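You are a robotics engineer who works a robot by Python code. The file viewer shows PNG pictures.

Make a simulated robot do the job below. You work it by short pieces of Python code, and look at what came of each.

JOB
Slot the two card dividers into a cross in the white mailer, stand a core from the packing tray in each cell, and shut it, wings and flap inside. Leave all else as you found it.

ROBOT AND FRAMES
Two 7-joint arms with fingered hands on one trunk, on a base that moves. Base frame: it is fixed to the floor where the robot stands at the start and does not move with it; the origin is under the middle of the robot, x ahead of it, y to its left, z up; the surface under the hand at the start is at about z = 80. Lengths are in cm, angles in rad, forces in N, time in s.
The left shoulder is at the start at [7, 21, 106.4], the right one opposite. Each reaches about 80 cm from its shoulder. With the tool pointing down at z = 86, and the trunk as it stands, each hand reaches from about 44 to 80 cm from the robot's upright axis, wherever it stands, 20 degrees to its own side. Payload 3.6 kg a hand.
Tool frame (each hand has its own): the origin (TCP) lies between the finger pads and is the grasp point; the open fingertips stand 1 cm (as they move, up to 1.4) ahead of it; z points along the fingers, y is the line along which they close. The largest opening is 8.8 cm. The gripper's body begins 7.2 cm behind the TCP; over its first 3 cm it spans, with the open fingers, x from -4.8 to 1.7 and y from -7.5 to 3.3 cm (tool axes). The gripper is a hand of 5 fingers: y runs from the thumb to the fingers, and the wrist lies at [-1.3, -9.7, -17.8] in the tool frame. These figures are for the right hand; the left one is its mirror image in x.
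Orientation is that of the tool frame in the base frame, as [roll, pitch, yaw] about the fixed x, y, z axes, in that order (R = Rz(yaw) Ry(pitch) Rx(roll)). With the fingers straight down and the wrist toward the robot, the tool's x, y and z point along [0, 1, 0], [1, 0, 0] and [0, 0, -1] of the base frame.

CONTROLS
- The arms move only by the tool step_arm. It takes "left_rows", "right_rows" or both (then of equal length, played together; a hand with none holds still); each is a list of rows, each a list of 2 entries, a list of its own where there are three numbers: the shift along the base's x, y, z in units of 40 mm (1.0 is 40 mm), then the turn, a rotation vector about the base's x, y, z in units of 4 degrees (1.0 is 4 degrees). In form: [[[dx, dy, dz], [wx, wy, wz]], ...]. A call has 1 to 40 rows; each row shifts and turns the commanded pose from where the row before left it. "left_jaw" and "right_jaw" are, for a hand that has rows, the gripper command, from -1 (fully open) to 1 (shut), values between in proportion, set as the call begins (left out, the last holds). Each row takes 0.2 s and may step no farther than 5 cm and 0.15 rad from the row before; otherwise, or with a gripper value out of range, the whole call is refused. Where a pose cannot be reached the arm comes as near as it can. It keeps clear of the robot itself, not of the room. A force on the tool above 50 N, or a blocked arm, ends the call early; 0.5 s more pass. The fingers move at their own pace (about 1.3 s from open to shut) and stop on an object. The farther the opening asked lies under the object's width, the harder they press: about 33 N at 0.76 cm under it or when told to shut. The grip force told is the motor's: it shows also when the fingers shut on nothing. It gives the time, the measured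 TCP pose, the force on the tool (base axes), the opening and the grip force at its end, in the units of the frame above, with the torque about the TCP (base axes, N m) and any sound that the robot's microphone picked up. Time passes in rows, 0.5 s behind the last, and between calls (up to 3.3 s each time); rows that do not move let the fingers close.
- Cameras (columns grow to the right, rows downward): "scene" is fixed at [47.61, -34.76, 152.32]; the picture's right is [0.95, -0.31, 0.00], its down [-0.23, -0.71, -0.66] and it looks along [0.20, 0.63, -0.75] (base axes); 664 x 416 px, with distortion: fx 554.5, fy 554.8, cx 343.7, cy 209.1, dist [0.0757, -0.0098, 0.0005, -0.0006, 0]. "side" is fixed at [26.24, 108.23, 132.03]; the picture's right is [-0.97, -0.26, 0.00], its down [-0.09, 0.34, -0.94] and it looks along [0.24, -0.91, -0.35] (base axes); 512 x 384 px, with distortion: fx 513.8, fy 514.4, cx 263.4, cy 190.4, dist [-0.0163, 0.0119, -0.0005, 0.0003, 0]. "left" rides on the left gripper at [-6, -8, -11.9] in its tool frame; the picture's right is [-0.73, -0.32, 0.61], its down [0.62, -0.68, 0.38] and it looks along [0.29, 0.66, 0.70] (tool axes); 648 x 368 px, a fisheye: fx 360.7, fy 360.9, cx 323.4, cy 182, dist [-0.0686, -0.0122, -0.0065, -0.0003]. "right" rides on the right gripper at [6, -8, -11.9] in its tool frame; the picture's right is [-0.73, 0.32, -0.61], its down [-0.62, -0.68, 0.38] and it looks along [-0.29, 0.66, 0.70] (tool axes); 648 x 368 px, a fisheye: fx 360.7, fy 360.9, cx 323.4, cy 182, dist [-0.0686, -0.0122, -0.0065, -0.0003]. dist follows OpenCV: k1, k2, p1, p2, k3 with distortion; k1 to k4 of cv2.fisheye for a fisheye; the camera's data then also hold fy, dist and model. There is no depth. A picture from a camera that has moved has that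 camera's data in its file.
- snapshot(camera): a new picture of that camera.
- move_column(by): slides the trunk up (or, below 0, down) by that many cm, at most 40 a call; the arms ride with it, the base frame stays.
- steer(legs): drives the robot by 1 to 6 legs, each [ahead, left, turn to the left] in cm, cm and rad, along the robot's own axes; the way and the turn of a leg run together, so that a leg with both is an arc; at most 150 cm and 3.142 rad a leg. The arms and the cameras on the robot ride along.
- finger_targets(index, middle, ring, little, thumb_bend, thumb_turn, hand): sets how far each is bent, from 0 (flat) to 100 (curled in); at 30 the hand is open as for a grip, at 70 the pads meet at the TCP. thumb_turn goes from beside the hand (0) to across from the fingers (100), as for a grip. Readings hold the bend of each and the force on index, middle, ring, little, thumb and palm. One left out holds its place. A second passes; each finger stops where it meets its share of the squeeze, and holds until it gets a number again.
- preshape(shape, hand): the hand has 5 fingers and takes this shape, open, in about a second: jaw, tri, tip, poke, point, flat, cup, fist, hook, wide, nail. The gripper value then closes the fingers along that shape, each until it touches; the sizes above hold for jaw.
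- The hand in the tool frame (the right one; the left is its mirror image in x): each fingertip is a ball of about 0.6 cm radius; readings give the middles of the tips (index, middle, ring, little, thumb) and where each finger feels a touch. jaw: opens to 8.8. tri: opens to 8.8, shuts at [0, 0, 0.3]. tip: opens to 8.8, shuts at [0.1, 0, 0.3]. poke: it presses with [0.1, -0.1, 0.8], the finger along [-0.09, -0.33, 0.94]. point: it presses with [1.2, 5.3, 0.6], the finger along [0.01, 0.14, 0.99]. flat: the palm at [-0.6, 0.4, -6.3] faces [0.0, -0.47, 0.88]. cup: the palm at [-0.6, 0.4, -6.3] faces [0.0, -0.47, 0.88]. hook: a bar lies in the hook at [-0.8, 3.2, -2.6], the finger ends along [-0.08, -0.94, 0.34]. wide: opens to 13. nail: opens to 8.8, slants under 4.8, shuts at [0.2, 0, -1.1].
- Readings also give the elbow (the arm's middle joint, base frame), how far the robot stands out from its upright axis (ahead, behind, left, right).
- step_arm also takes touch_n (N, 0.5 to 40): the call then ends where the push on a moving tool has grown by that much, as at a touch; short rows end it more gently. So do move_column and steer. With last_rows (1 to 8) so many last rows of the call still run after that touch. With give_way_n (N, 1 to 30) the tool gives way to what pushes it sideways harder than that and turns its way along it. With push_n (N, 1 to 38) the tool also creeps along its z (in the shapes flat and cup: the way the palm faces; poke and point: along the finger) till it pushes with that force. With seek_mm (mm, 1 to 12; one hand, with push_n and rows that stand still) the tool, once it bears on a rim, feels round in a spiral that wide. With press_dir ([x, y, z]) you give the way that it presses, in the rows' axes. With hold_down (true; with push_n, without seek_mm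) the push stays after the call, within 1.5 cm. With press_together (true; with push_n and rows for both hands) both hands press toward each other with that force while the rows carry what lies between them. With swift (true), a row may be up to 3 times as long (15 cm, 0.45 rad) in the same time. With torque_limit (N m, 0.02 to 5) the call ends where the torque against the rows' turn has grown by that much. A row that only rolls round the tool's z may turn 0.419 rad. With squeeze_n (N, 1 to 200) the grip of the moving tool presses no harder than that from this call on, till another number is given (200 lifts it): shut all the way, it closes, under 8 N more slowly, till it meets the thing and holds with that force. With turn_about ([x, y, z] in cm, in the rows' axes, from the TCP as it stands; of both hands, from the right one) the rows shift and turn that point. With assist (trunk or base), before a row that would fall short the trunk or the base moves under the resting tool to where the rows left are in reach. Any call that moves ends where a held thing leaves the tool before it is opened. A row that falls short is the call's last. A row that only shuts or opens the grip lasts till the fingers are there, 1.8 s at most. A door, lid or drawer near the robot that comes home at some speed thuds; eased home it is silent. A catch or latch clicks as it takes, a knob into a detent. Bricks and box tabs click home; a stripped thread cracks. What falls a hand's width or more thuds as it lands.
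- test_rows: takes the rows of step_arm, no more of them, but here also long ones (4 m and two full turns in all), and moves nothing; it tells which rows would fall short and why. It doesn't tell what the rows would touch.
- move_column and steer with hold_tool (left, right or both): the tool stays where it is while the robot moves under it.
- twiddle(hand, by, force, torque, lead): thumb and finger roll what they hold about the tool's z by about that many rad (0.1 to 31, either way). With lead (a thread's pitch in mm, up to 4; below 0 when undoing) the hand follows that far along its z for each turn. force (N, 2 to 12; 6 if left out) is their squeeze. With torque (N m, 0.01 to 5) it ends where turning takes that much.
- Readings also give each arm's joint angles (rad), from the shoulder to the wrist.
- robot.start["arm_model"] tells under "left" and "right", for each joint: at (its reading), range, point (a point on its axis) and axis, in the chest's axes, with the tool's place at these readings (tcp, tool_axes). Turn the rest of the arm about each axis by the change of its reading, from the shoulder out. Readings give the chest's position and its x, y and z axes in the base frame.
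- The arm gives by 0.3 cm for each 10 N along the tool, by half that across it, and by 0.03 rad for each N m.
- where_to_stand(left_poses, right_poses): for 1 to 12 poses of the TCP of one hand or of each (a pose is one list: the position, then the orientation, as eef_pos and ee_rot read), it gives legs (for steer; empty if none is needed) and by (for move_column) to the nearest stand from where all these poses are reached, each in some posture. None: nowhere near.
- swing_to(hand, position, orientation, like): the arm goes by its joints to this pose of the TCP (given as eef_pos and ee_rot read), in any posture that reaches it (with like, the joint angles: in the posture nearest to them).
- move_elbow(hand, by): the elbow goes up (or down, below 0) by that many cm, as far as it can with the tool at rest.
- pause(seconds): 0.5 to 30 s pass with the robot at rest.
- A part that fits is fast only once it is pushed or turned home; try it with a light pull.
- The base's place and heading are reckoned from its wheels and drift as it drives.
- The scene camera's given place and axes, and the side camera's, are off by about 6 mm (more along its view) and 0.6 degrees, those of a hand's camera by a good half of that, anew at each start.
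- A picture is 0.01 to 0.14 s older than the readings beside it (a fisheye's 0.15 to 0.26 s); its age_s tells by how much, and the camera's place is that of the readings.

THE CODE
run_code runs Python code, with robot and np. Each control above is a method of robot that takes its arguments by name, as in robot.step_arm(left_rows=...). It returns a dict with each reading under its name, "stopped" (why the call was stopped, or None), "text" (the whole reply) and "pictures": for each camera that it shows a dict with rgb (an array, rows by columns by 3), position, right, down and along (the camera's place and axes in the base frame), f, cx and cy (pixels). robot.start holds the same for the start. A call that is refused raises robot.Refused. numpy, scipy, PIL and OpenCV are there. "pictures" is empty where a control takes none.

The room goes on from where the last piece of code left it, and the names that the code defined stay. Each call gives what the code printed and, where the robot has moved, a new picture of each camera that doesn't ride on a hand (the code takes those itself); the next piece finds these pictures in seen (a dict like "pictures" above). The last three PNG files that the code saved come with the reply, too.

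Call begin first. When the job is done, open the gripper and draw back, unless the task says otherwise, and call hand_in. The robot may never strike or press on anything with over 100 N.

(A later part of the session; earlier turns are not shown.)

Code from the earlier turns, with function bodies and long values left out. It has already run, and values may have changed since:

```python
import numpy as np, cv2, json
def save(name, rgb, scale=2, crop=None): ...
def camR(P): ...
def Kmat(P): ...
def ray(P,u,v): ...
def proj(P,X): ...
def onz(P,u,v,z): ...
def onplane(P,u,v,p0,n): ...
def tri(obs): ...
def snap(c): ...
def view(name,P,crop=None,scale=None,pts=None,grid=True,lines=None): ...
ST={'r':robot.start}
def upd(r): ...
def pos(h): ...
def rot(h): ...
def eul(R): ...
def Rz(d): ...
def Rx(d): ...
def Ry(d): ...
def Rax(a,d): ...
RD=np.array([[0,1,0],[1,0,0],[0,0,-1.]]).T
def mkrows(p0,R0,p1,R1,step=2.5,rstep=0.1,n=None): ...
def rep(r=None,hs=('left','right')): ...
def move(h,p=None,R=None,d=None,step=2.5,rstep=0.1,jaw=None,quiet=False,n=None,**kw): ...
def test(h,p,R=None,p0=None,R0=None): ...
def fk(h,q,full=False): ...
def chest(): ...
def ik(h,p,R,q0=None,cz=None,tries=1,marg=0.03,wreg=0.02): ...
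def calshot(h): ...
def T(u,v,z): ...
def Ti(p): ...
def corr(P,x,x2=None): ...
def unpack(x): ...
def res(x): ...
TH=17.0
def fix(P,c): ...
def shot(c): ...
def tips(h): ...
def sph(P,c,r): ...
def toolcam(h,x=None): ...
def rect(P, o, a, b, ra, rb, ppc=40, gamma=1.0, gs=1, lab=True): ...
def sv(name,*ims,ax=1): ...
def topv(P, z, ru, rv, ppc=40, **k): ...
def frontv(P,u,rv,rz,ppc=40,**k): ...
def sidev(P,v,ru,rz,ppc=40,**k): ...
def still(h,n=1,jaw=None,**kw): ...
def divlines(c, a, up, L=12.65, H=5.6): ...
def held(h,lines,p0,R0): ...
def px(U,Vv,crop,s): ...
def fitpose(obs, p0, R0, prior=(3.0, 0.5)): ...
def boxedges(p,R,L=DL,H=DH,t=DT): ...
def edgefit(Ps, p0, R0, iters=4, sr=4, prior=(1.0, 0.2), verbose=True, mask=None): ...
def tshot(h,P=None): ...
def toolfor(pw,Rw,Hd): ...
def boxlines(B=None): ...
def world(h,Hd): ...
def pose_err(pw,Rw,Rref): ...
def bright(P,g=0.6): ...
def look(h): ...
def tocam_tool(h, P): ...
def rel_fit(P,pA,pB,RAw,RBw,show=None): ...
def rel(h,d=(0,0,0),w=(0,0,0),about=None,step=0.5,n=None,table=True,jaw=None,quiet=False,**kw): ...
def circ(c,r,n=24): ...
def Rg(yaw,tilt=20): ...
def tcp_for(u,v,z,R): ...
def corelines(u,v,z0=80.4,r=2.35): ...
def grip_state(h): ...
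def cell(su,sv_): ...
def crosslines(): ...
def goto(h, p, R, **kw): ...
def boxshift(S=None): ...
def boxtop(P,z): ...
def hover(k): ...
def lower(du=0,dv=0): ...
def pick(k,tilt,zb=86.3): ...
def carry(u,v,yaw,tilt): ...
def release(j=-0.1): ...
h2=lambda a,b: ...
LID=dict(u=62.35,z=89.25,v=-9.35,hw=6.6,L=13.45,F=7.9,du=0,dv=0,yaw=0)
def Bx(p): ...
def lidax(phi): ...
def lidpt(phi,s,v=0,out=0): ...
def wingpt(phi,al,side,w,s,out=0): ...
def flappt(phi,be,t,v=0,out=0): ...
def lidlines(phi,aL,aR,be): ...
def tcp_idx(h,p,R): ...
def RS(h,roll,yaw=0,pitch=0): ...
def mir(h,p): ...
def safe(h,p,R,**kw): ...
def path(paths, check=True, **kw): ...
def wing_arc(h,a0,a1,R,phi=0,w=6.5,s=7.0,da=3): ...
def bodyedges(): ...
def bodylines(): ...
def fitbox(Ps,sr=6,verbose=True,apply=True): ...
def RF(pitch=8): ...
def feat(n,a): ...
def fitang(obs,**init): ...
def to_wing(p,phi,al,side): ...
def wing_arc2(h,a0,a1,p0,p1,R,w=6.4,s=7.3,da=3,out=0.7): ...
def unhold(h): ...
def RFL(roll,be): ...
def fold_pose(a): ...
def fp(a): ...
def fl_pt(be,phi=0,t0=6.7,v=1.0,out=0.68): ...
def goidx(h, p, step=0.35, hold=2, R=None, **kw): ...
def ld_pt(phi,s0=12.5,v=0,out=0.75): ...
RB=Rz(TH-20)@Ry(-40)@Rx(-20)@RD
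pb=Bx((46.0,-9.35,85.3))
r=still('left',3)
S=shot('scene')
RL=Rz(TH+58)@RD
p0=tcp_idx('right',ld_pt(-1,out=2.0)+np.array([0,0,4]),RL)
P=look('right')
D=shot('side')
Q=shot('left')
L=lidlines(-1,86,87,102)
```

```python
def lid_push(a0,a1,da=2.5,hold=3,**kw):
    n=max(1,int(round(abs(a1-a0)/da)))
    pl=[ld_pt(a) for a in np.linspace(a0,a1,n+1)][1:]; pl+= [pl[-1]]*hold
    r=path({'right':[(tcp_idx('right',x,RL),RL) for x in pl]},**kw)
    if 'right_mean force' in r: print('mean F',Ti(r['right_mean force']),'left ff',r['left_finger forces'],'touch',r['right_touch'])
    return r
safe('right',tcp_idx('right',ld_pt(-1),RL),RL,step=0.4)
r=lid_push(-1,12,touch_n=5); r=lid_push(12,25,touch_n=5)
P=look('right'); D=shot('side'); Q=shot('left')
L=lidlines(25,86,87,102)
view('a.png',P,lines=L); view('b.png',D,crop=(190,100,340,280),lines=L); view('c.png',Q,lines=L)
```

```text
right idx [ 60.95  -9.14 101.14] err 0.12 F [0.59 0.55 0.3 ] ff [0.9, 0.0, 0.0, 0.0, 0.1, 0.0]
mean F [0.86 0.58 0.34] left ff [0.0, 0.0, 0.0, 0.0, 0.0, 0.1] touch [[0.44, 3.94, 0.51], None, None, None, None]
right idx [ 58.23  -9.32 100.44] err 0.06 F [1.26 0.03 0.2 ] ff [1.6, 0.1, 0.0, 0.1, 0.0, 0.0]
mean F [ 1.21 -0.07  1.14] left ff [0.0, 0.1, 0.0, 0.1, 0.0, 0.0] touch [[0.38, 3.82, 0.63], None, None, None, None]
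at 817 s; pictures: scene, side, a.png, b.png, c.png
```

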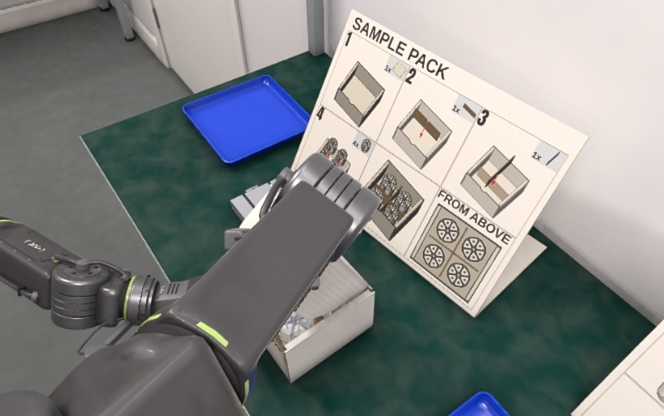

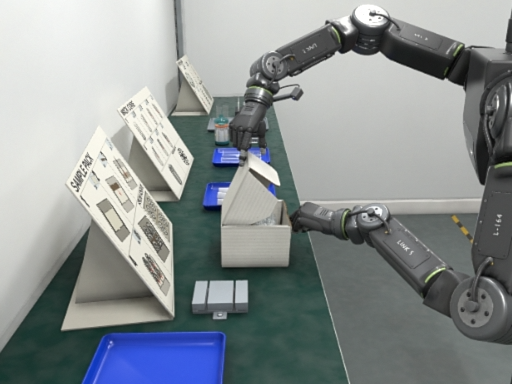

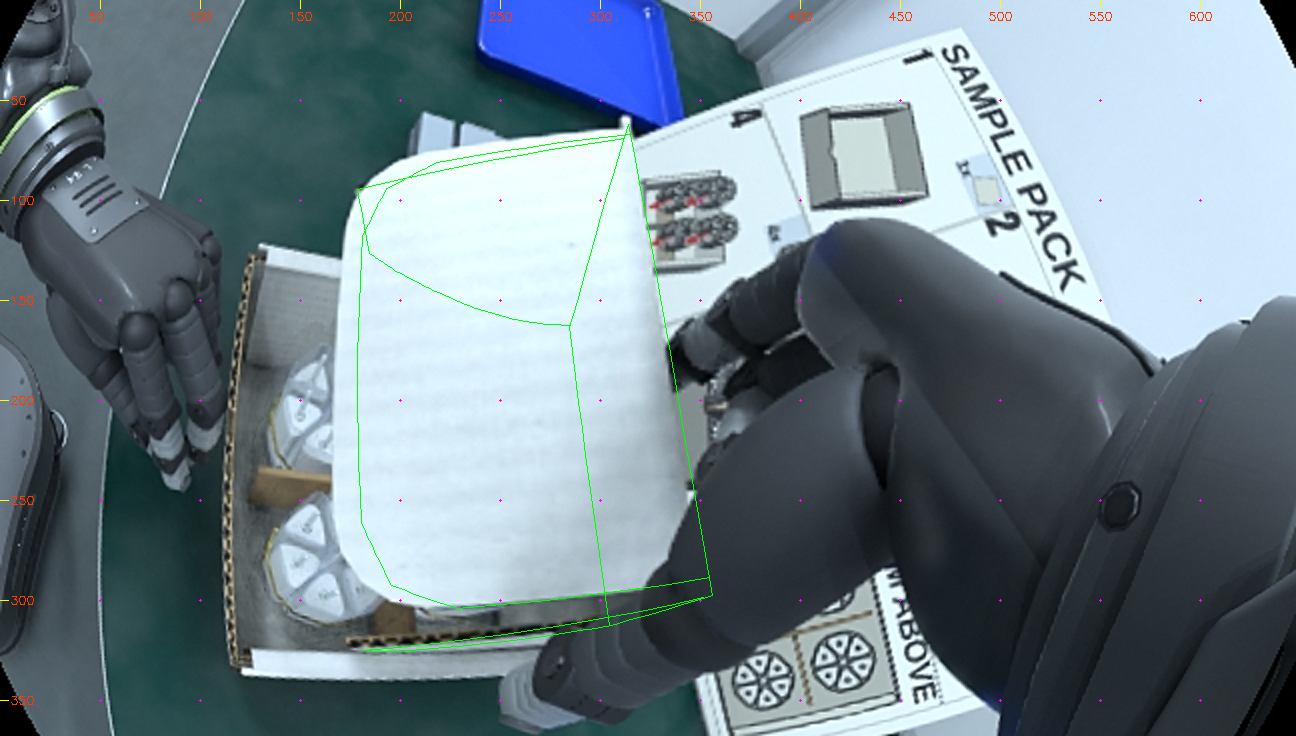

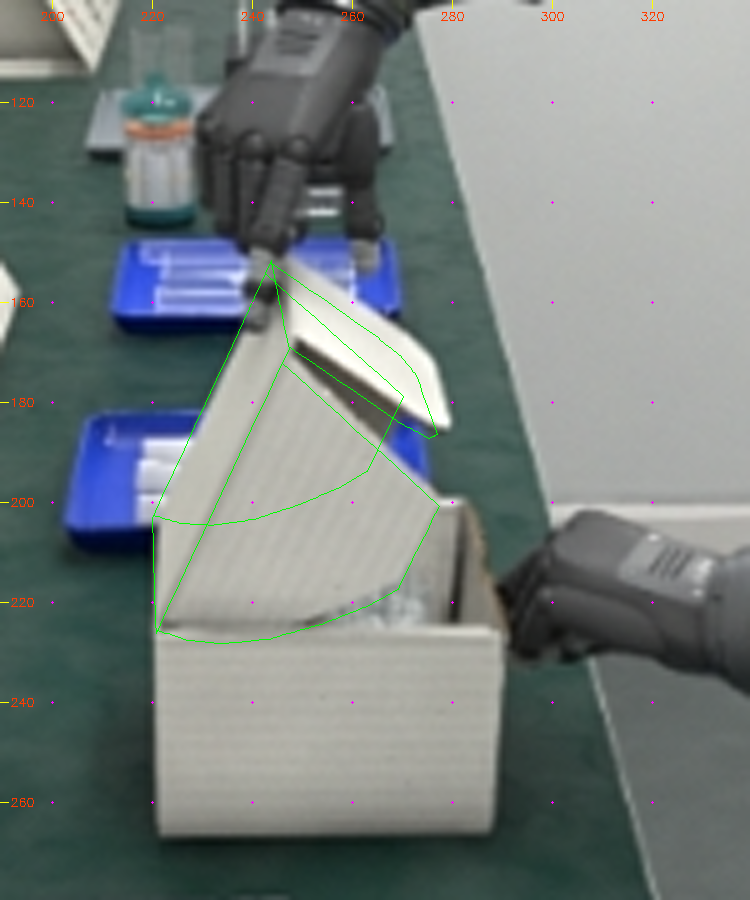

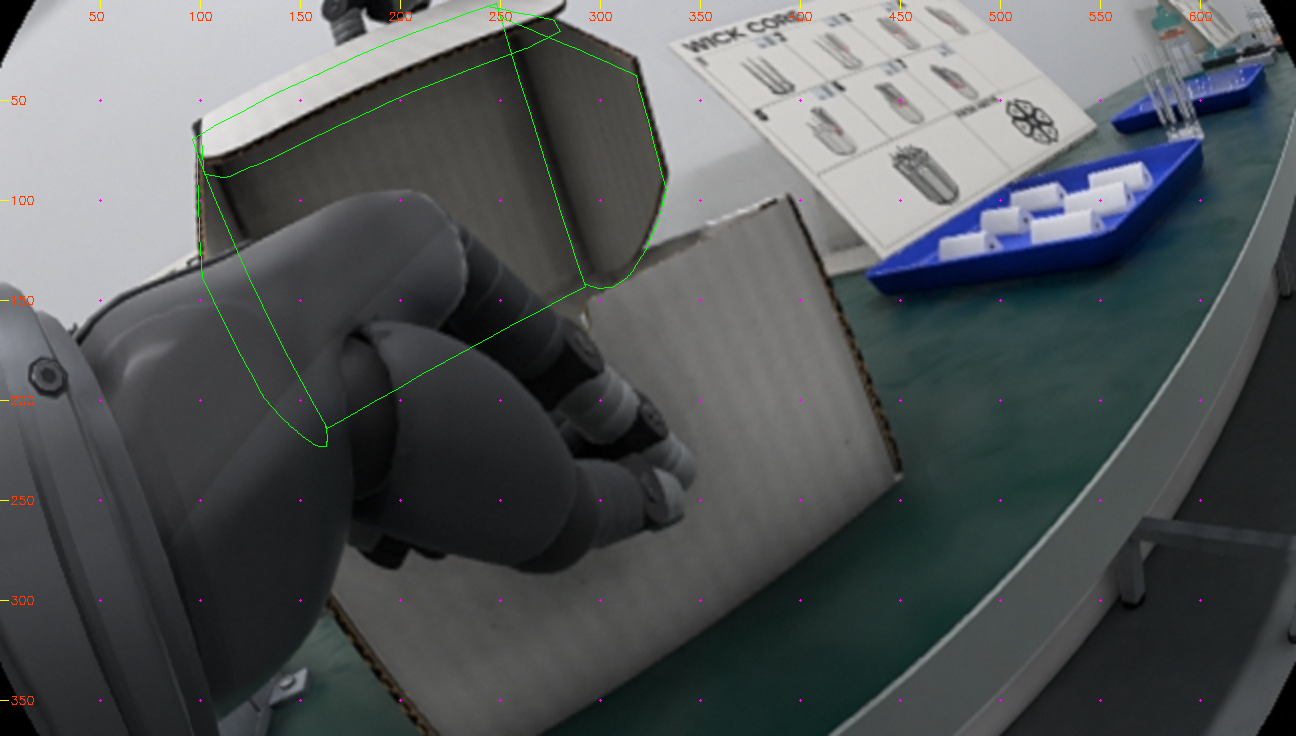

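```python
r=lid_push(25,36,touch_n=4); r=lid_push(36,46,touch_n=4)
P1=shot('right'); D1=shot('side'); Q1=shot('left')
L=lidlines(46,86,87,102)
view('a.png',P1,lines=L); view('b.png',D1,crop=(200,140,340,280),lines=L)
for a0,a1 in((46,40),(40,34),(34,28),(28,22),(22,14)):
    r=lid_push(a0,a1,da=3)
D=shot('side')
view('c.png',D,crop=(200,140,340,280),lines=lidlines(25,86,87,102))
```

```text
right idx [56.16 -9.7  99.35] err 0.15 F [0.77 0.81 0.8 ] ff [1.4, 0.0, 0.0, 0.1, 0.1, 0.1]
mean F [0.81 0.73 0.96] left ff [0.1, 0.0, 0.1, 0.1, 0.1, 0.0] touch [[0.32, 3.65, 0.66], None, None, None, None]
right idx [54.61 -9.35 97.84] err 0.10 F [ 0.99 -0.2   1.5 ] ff [1.3, 0.1, 0.1, 0.0, 0.0, 0.0]
mean F [ 0.88 -0.49  0.53] left ff [0.0, 0.0, 0.0, 0.0, 0.0, 0.0] touch [[0.44, 3.96, 0.71], None, None, None, None]
right idx [56.3  -8.76 98.93] err 0.27 F [-0.27  0.5   1.3 ] ff [0.2, 0.0, 0.0, 0.1, 0.1, 0.1]
Traceback (most recent call last):
  File "code104", line 6, in <module>
    r=lid_push(a0,a1,da=3)
  File "code103", line 5, in lid_push
    if 'right_mean force' in r: print('mean F',Ti(r['right_mean force']),'left ff',r['left_finger forces'],'touch',r['right_touch'])
                                                                                                                   ~^^^^^^^^^^^^^^^
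KeyError: 'right_touch'
at 831 s; pictures: scene, side, a.png, b.png
```

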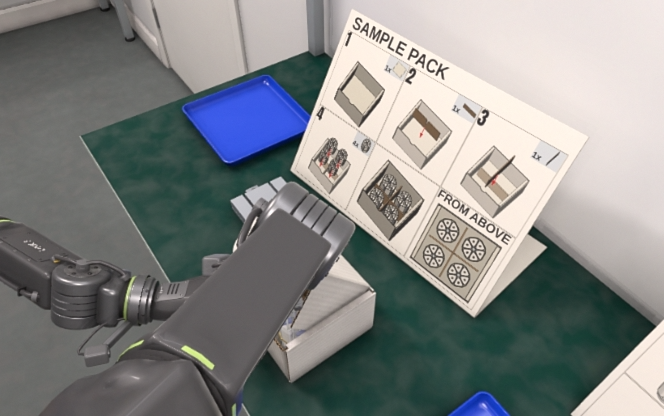

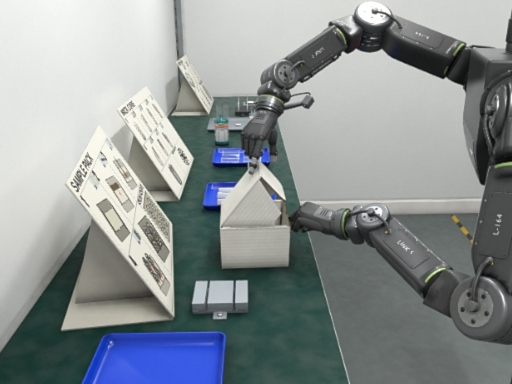

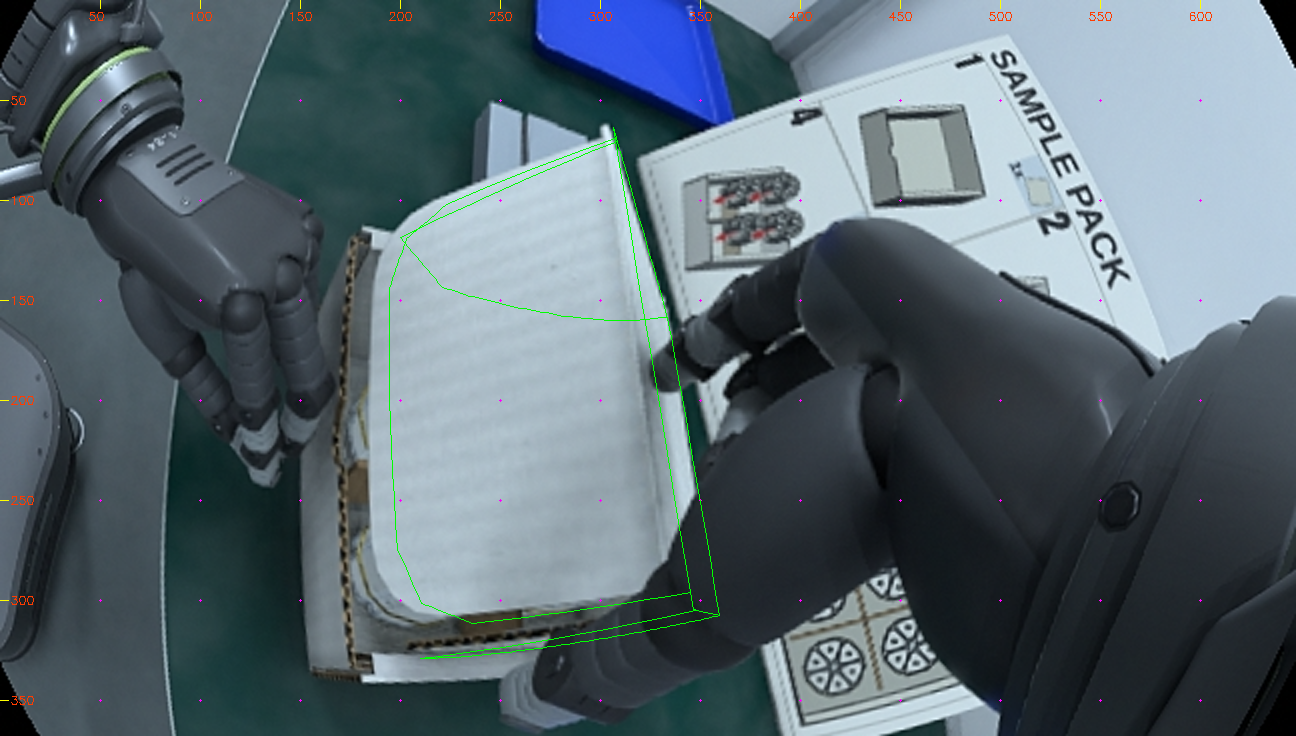

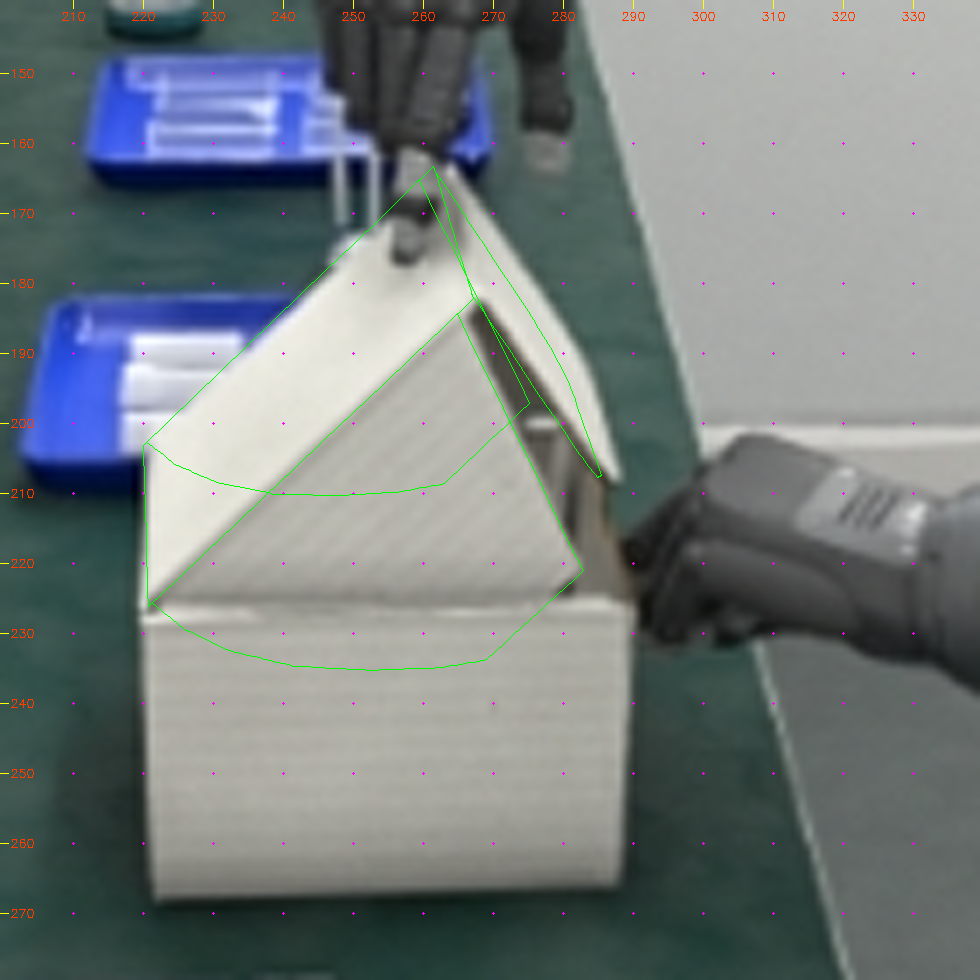

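```python
def lid_push(a0,a1,da=2.5,hold=3,**kw):
    n=max(1,int(round(abs(a1-a0)/da)))
    pl=[ld_pt(a) for a in np.linspace(a0,a1,n+1)][1:]; pl+= [pl[-1]]*hold
    r=path({'right':[(tcp_idx('right',x,RL),RL) for x in pl]},**kw)
    if 'right_mean force' in r: print('mean F',Ti(r['right_mean force']),'left ff',r['left_finger forces'],'touch',r.get('right_touch'))
    return r
D0=shot('side')
for a0,a1 in((40,34),(34,28),(28,20)):
    r=lid_push(a0,a1,da=3)
upd(robot.pause(seconds=3))
D=shot('side'); P=shot('right')
view('a.png',D0,crop=(200,140,340,280),lines=lidlines(38,86,87,102))
view('b.png',D,crop=(200,140,340,280),lines=lidlines(35,86,87,102))
```

```text
right idx [57.09 -8.75 99.86] err 0.11 F [-0.79 -0.18  0.1 ] ff [0.1, 0.1, 0.0, 0.0, 0.0, 0.0]
mean F [-0.09  0.04  0.07] left ff [0.0, 0.0, 0.0, 0.0, 0.0, 0.0] touch None
right idx [ 57.96  -8.76 100.37] err 0.23 F [ 0.1  -0.03 -0.4 ] ff [0.0, 0.1, 0.0, 0.0, 0.0, 0.0]
mean F [-0.23 -0.34 -0.02] left ff [0.0, 0.0, 0.0, 0.0, 0.0, 0.0] touch None
right idx [ 59.6   -8.73 101.08] err 0.20 F [0.4  0.29 0.3 ] ff [0.0, 0.0, 0.0, 0.0, 0.0, 0.1]
mean F [-0.02  0.2   0.3 ] left ff [0.0, 0.0, 0.1, 0.0, 0.0, 0.0] touch None
at 844 s; pictures: scene, side, a.png, b.png
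```

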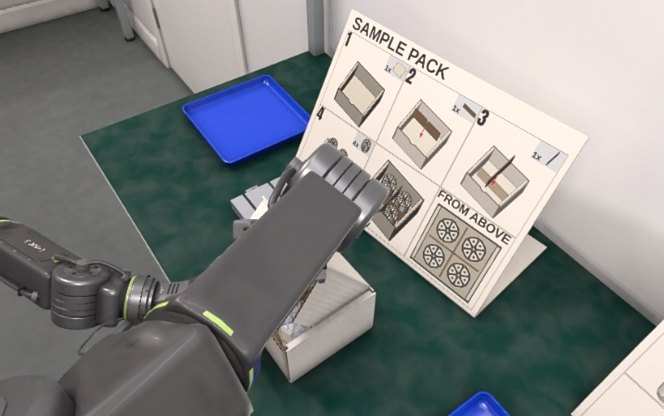

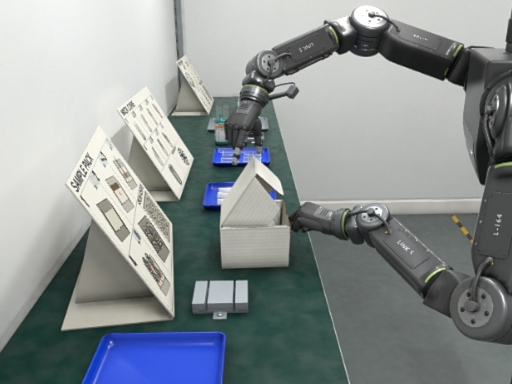

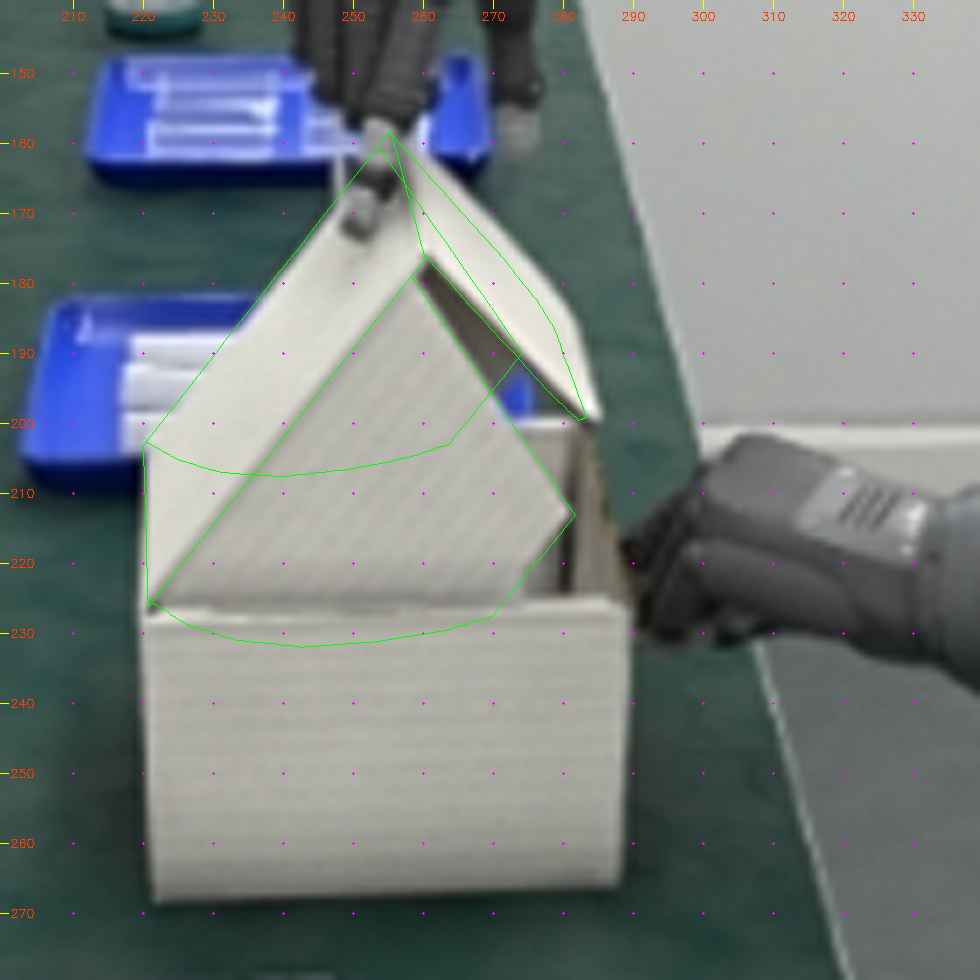

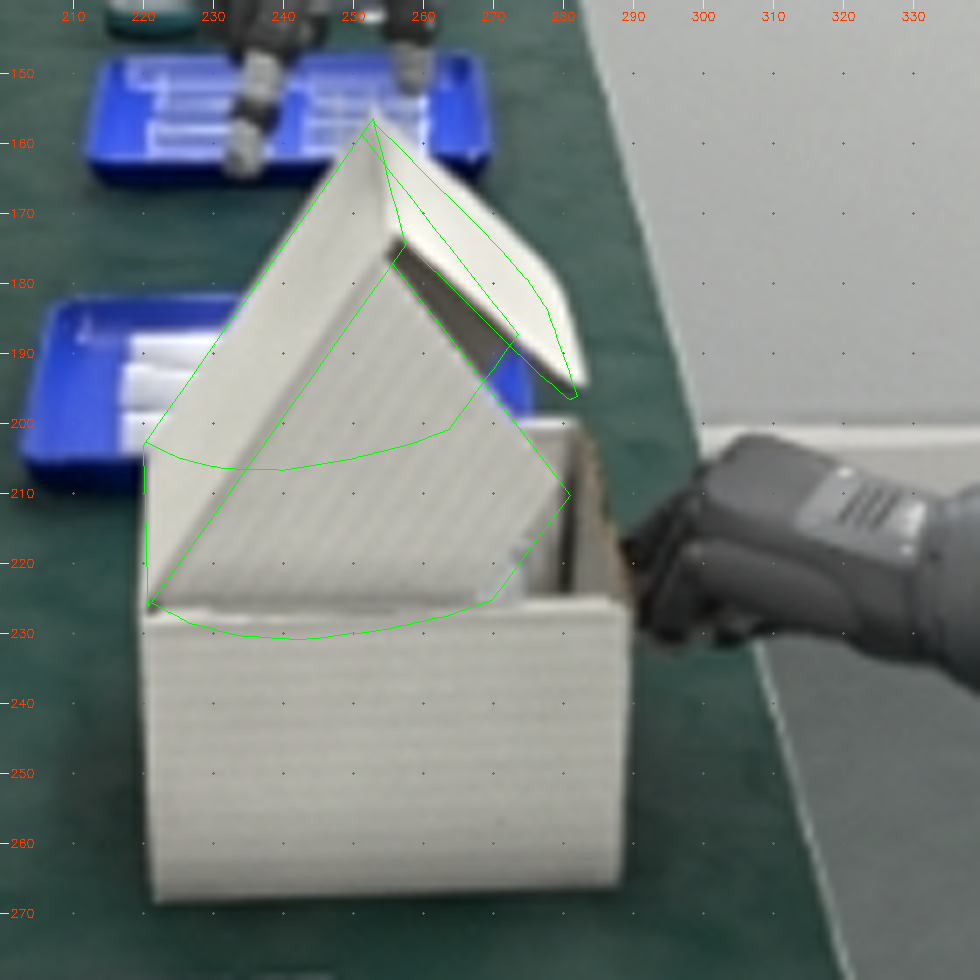

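```python
S=shot('scene'); fitbox([S,D],apply=False)
print(LID)
for b in (102,90,75,60,48): print(b,flappt(38,b,8.1,0,0))
for roll,yaw in ((80,20),(80,35),(80,50),(90,35),(90,50),(70,35),(90,65)):
    R=RS('left',roll,yaw); q=None; print(roll,yaw,'z',Ti(R[:,2]),'y',Ti(R[:,1]))
    for p in ((50.5,-8,92.3),(48,-8,98.5)):
        pp=tcp_idx('left',p,R); e,q,el,c=ik('left',pp,R,q)
        print('   e %.2f'%e,q.round(2),'el',el.round(0),'thumb',Ti(pp+R@np.array([0,-5,.15])),'wrist',Ti(pp+R@np.array([1.3,-9.7,-17.8])),'cam',Ti(pp+R@np.array([-6,-8,-11.9])))
```

```text
box du,dv,yaw [0.75 0.47 2.53] n [34, 73] med res 0.56
{'u': 62.35, 'z': 89.25, 'v': -9.35, 'hw': 6.6, 'L': 13.45, 'F': 7.9, 'du': np.float64(0.8634520646293856), 'dv': np.float64(0.5700981778642147), 'yaw': np.float64(3.3233266540574062)}
102 [49.74 -9.16 93.64]
90 [48.56 -9.22 94.86]
75 [47.49 -9.29 96.68]
60 [46.93 -9.32 98.72]
48 [ 46.87  -9.32 100.41]
80 20 z [ 0.34 -0.93 -0.17] y [0.94 0.34 0.  ]
   e 0.00 [-0.21  0.19 -0.43  2.23 -0.33 -0.56  1.85] el [ 3. 26. 86.] thumb [ 41.13 -11.36  92.3 ] wrist [30.59  3.86 94.14] cam [ 34.61  -2.21 100.3 ]
   e 0.00 [-0.17  0.2  -0.5   2.44 -0.33 -0.81  1.83] el [ 4. 26. 86.] thumb [ 38.63 -11.36  98.5 ] wrist [ 28.09   3.86 100.34] cam [ 32.11  -2.21 106.5 ]
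80 35 z [ 0.56 -0.81 -0.17] y [0.82 0.57 0.  ]
   e 0.00 [-0.19  0.06 -0.57  2.16 -0.89 -0.75  2.23] el [ 4. 21. 86.] thumb [ 42.32 -13.67  92.3 ] wrist [28.2  -1.7  94.14] cam [ 33.65  -6.52 100.3 ]
   e 0.00 [-0.17  0.02 -0.64  2.35 -0.83 -0.94  2.04] el [ 4. 20. 86.] thumb [ 39.82 -13.67  98.5 ] wrist [ 25.7   -1.7  100.34] cam [ 31.15  -6.52 106.5 ]
80 50 z [ 0.75 -0.63 -0.17] y [0.64 0.77 0.  ]
   e 0.00 [-0.12 -0.08 -0.67  2.02 -1.25 -0.99  2.45] el [ 6. 17. 86.] thumb [ 44.07 -15.59  92.3 ] wrist [27.33 -7.68 94.14] cam [ 33.84 -10.93 100.3 ]
   e 0.00 [-0.14 -0.15 -0.73  2.19 -1.23 -1.08  2.22] el [ 5. 15. 86.] thumb [ 41.57 -15.59  98.5 ] wrist [ 24.83  -7.68 100.34] cam [ 31.34 -10.93 106.5 ]
90 35 z [ 0.57 -0.82 -0.  ] y [0.82 0.57 0.  ]
   e 0.00 [-0.25  0.01 -0.51  2.07 -1.17 -0.52  2.56] el [ 2. 20. 86.] thumb [ 42.32 -13.67  92.29] wrist [28.18 -1.66 90.99] cam [32.95 -5.52 98.29]
   e 0.00 [-0.22  0.05 -0.63  2.28 -1.01 -0.73  2.34] el [ 3. 21. 86.] thumb [ 39.82 -13.67  98.49] wrist [25.68 -1.66 97.19] cam [ 30.45  -5.52 104.49]
90 50 z [ 0.77 -0.64 -0.  ] y [0.64 0.77 0.  ]
   e 0.00 [-0.11 -0.02 -0.69  1.93 -1.44 -0.94  2.78] el [ 6. 19. 86.] thumb [ 44.07 -15.59  92.29] wrist [27.29 -7.65 90.99] cam [ 32.91 -10.14  98.29]
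   e 0.00 [-0.14 -0.08 -0.75  2.13 -1.38 -0.99  2.53] el [ 5. 17. 86.] thumb [ 41.57 -15.59  98.49] wrist [24.79 -7.65 97.19] cam [ 30.41 -10.14 104.49]
70 35 z [ 0.54 -0.77 -0.34] y [0.82 0.57 0.  ]
   e 0.00 [-0.14  0.03 -0.58  2.22 -0.73 -0.96  1.96] el [ 5. 20. 85.] thumb [ 42.32 -13.67  92.31] wrist [28.54 -2.18 97.23] cam [ 34.55  -7.79 102.07]
   e 0.00 [-0.14 -0.08 -0.63  2.39 -0.73 -1.12  1.75] el [ 5. 17. 86.] thumb [ 39.82 -13.67  98.51] wrist [ 26.04  -2.18 103.43] cam [ 32.05  -7.79 108.27]
90 65 z [ 0.91 -0.42 -0.  ] y [0.42 0.91 0.  ]
   e 0.00 [-0.04 -0.2  -0.7   1.73 -1.64 -1.18  2.86] el [ 8. 13. 86.] thumb [ 46.25 -17.    92.29] wrist [ 28.   -13.67  90.99] cam [ 34.06 -14.62  98.29]
   e 0.00 [-0.07 -0.25 -0.76  1.92 -1.64 -1.2   2.65] el [ 7. 11. 87.] thumb [ 43.75 -17.    98.49] wrist [ 25.5  -13.67  97.19] cam [ 31.56 -14.62 104.49]
at 846 s; pictures: none, as the robot has not moved
```

```python
rel('left',(-2.5,0.5,0.5),step=1,quiet=True); rel('left',(-1,1,6),step=1.5,quiet=True)
upd(robot.preshape(shape='tip',hand='left')); still('left',1,-1)
RH=RS('left',82,40)
p=tcp_idx('left',(46.3,-6.5,92.3),RH); print(Ti(p),Ti(pos('left')))
print(test('left',p,RH)); rep()
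```

```text
[42.38 -9.53 92.32] [42.35 -7.48 91.63]
every row is in reach
left fingertips at the last pose, as now bent (base frame): [[46.3, 7.1, 92.4], [39.9, 5.1, 92.3], [39.0, 5.3, 91.1], [38.4, 5.6, 90.2], [40.8, -1.1, 92.5]]
t 854.0 stopped: None
  left p [42.69, 5.23, 91.63] rot [2.415, 0.266, 1.289] F [0.0, -0.5, 0.1] open 7.81 gf 0.1 ff [0.0, 0.1, 0.0, 0.1, 0.1, 0.1]
     q [0.045, 0.627, -0.791, 2.417, -0.497, -0.906, 1.194] elbow [10.23, 37.29, 90.24]
  right p [58.19, 4.39, 101.24] rot [-3.139, 0.002, 2.875] F [-0.7, -0.5, -0.5] open 8.22 gf 0.1 ff [0.0, 0.0, 0.1, 0.0, 0.0, 0.0]
     q [1.963, 0.195, -2.147, 1.232, -0.606, 0.728, 2.442] elbow [35.93, -24.71, 126.35]
at 855 s; pictures: scene, side
```

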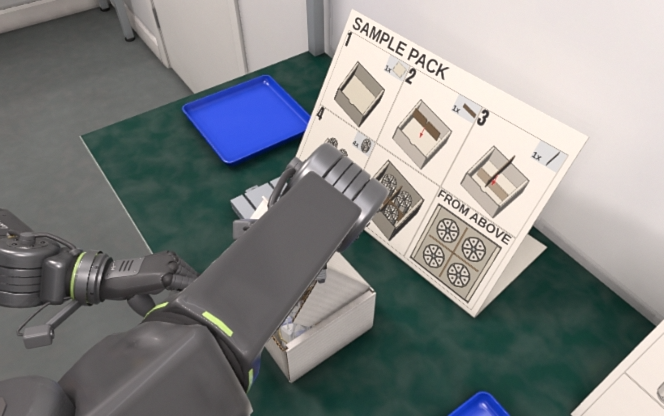

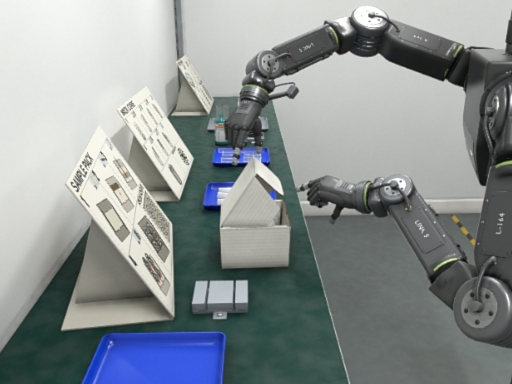

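```python
safe('left',p,RH,step=1.0,rstep=0.07)
rep(); print(Ti(tips('left')))
Q=look('left'); D=shot('side'); P=shot('right'); S=shot('scene')
fitbox([S,D,Q,P])
L=lidlines(33.5,86,87,101)
view('a.png',Q,lines=L+bodylines()); view('b.png',D,crop=(200,140,360,280),lines=L); view('c.png',P,lines=L)
```

```text
t 861.9 stopped: None
  left p [43.45, 3.26, 92.37] rot [-3.135, 1.427, 2.574] F [-0.1, 0.9, 0.2] open 7.81 gf 0.1 ff [0.0, 0.1, 0.0, 0.0, 0.0, 0.1]
     q [-0.264, 0.11, -0.707, 2.213, -1.169, -0.88, 2.454] elbow [1.14, 22.51, 85.81]
  right p [58.19, 4.33, 101.25] rot [-3.141, 0.002, 2.875] F [-0.8, -0.4, -0.9] open 8.22 gf 0.1 ff [0.0, 0.0, 0.0, 0.1, 0.0, 0.0]
     q [1.963, 0.195, -2.147, 1.23, -0.606, 0.73, 2.44] elbow [35.93, -24.71, 126.35]
[[ 46.4   -6.56  92.36]
 [ 39.67  -6.73  92.27]
 [ 38.9   -6.12  90.97]
 [ 38.46  -5.79  90.12]
 [ 38.84 -12.84  92.32]]
box du,dv,yaw [0.71 0.36 2.12] n [33, 75, 6, 59] med res 0.79
at 866 s; pictures: scene, side, a.png, b.png, c.png
```

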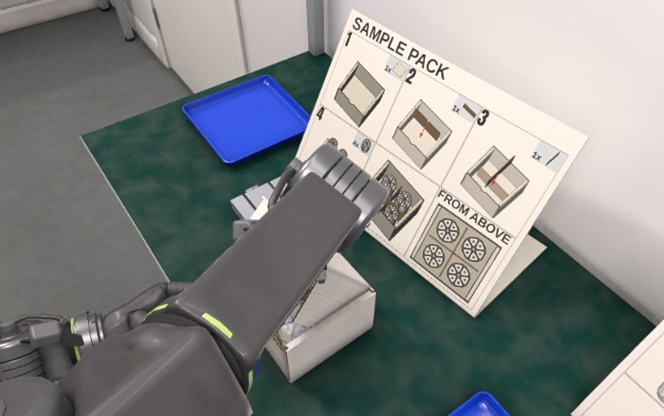

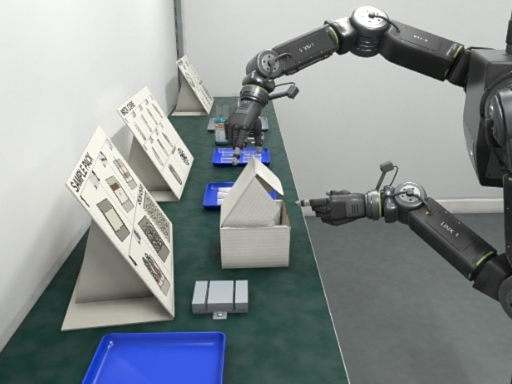

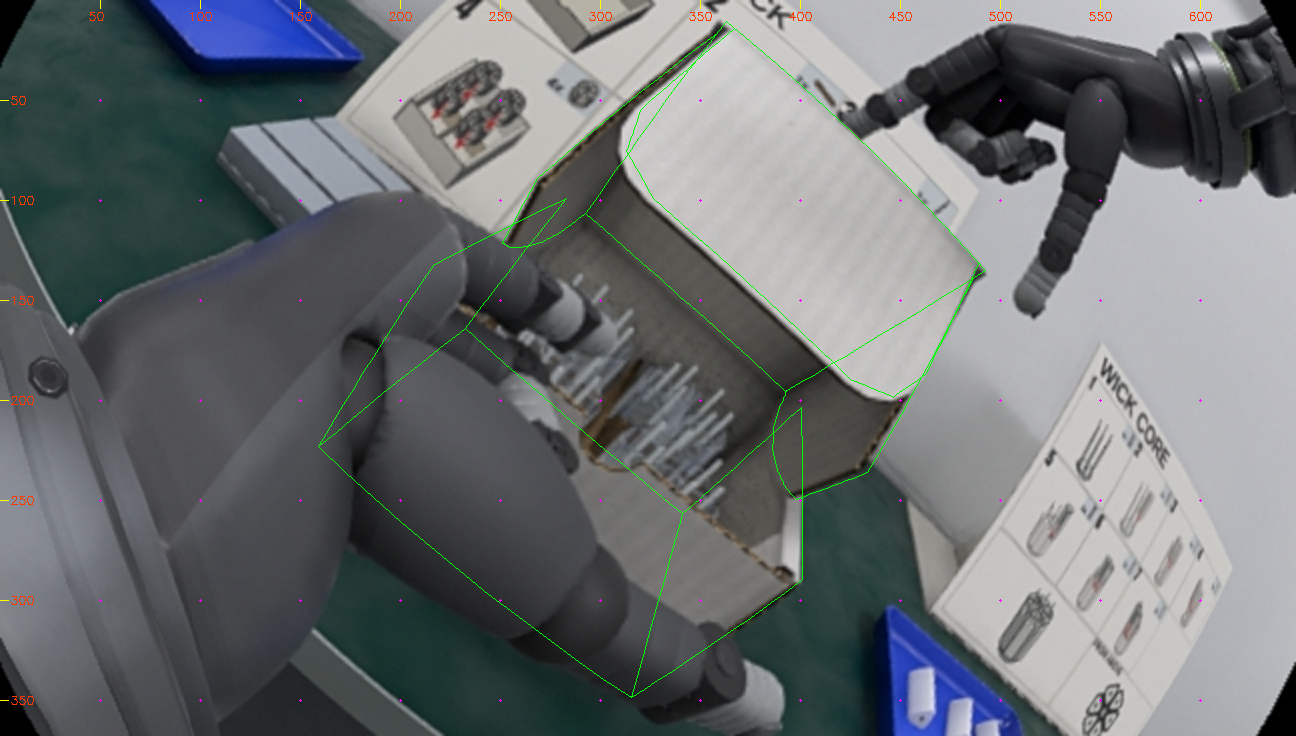

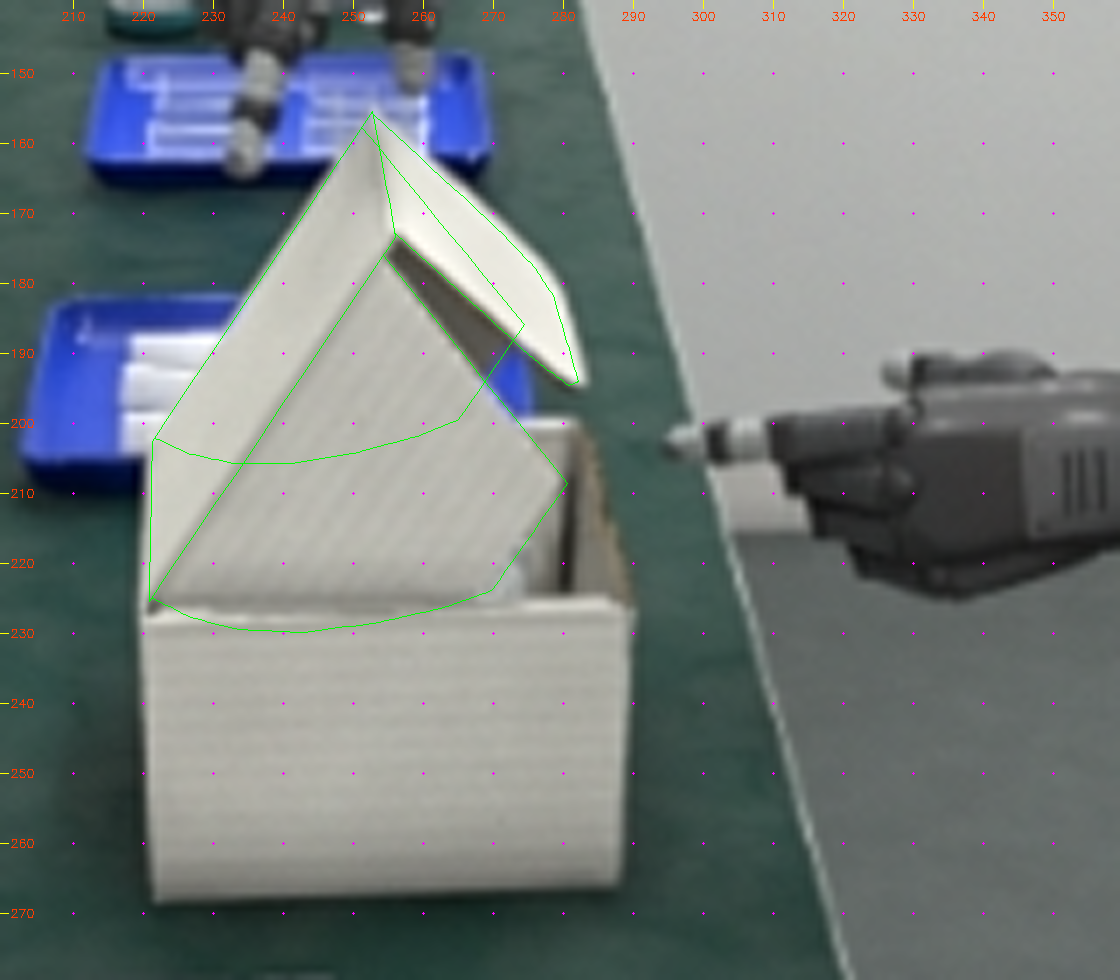

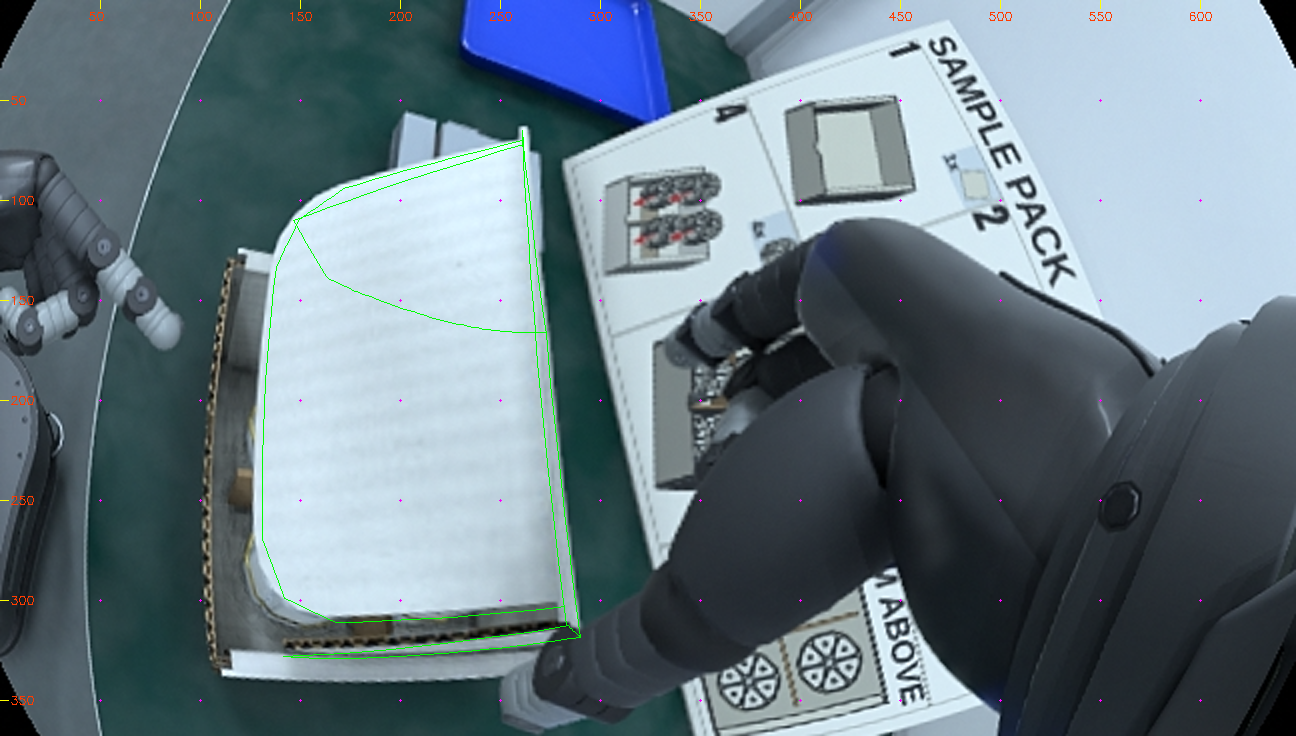

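```python
def lf_pt(be,phi=37): return flappt(phi,be,8.1,0,0)+np.array([1.5,-1.3,-0.75])
p=lf_pt(101); print(p)
safe('left',tcp_idx('left',(p[0],p[1],92.3),RH),RH,step=0.8,touch_n=3)
r=lid_push(20,33,da=3,hold=0); r=lid_push(33,40)
def lift(b0,b1,db=3,hold=3,**kw):
    n=max(1,int(round(abs(b1-b0)/db))); pl=[lf_pt(b) for b in np.linspace(b0,b1,n+1)][1:]; pl+=[pl[-1]]*hold
    r=path({'left':[(tcp_idx('left',x,RH),RH) for x in pl]},**kw)
    print('meanF L',Ti(r['left_mean force']) if 'left_mean force' in r else '','right ff',r['right_finger forces'][0],'ridx',Ti(tips('right')[0]),r.get('left_touch'))
    return r
safe('left',tcp_idx('left',lf_pt(101),RH),RH,step=0.4)
r=lift(101,88,touch_n=5); r=lift(88,75,touch_n=5)
Q=shot('left'); D=shot('side'); P=shot('right'); S=shot('scene')
fitbox([S,D,P],apply=False)
L=lidlines(37,86,87,75)
view('a.png',Q,lines=L); view('b.png',D,crop=(200,140,360,280),lines=L)
```

```text
[ 51.05 -10.53  93.22]
right idx [57.12 -8.79 99.87] err 0.19 F [ 0.12 -0.98  0.2 ] ff [0.1, 0.1, 0.1, 0.0, 0.0, 0.1]
right idx [56.11 -9.07 98.87] err 0.18 F [0.25 0.13 0.1 ] ff [0.7, 0.0, 0.1, 0.0, 0.0, 0.0]
mean F [-0.12  0.22  0.55] left ff [0.1, 0.1, 0.0, 0.0, 0.0, 0.0] touch [[0.29, 4.73, 0.46], None, None, None, None]
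left idx [ 49.88 -10.6   94.71] err 0.12 F [-2.37  0.1  -2.8 ] ff [4.4, 0.0, 0.1, 0.1, 0.0, 0.0]
meanF L [-3.79  0.34 -2.8 ] right ff 5.9 ridx [55.84 -9.63 99.01] [[-0.92, 4.3, -2.86], None, None, None, None]
left idx [ 48.5  -11.56  96.06] err 0.20 F [-1.91 -0.78 -0.5 ] ff [2.8, 0.0, 0.1, 0.0, 0.1, 0.0]
meanF L [-2.3   0.68 -1.38] right ff 4.2 ridx [55.61 -9.76 98.74] [[-0.9, 3.98, -2.93], None, None, None, None]
box du,dv,yaw [-0.02 -0.34 -1.41] n [32, 62, 33] med res 0.43
at 887 s; pictures: scene, side, a.png, b.png
```

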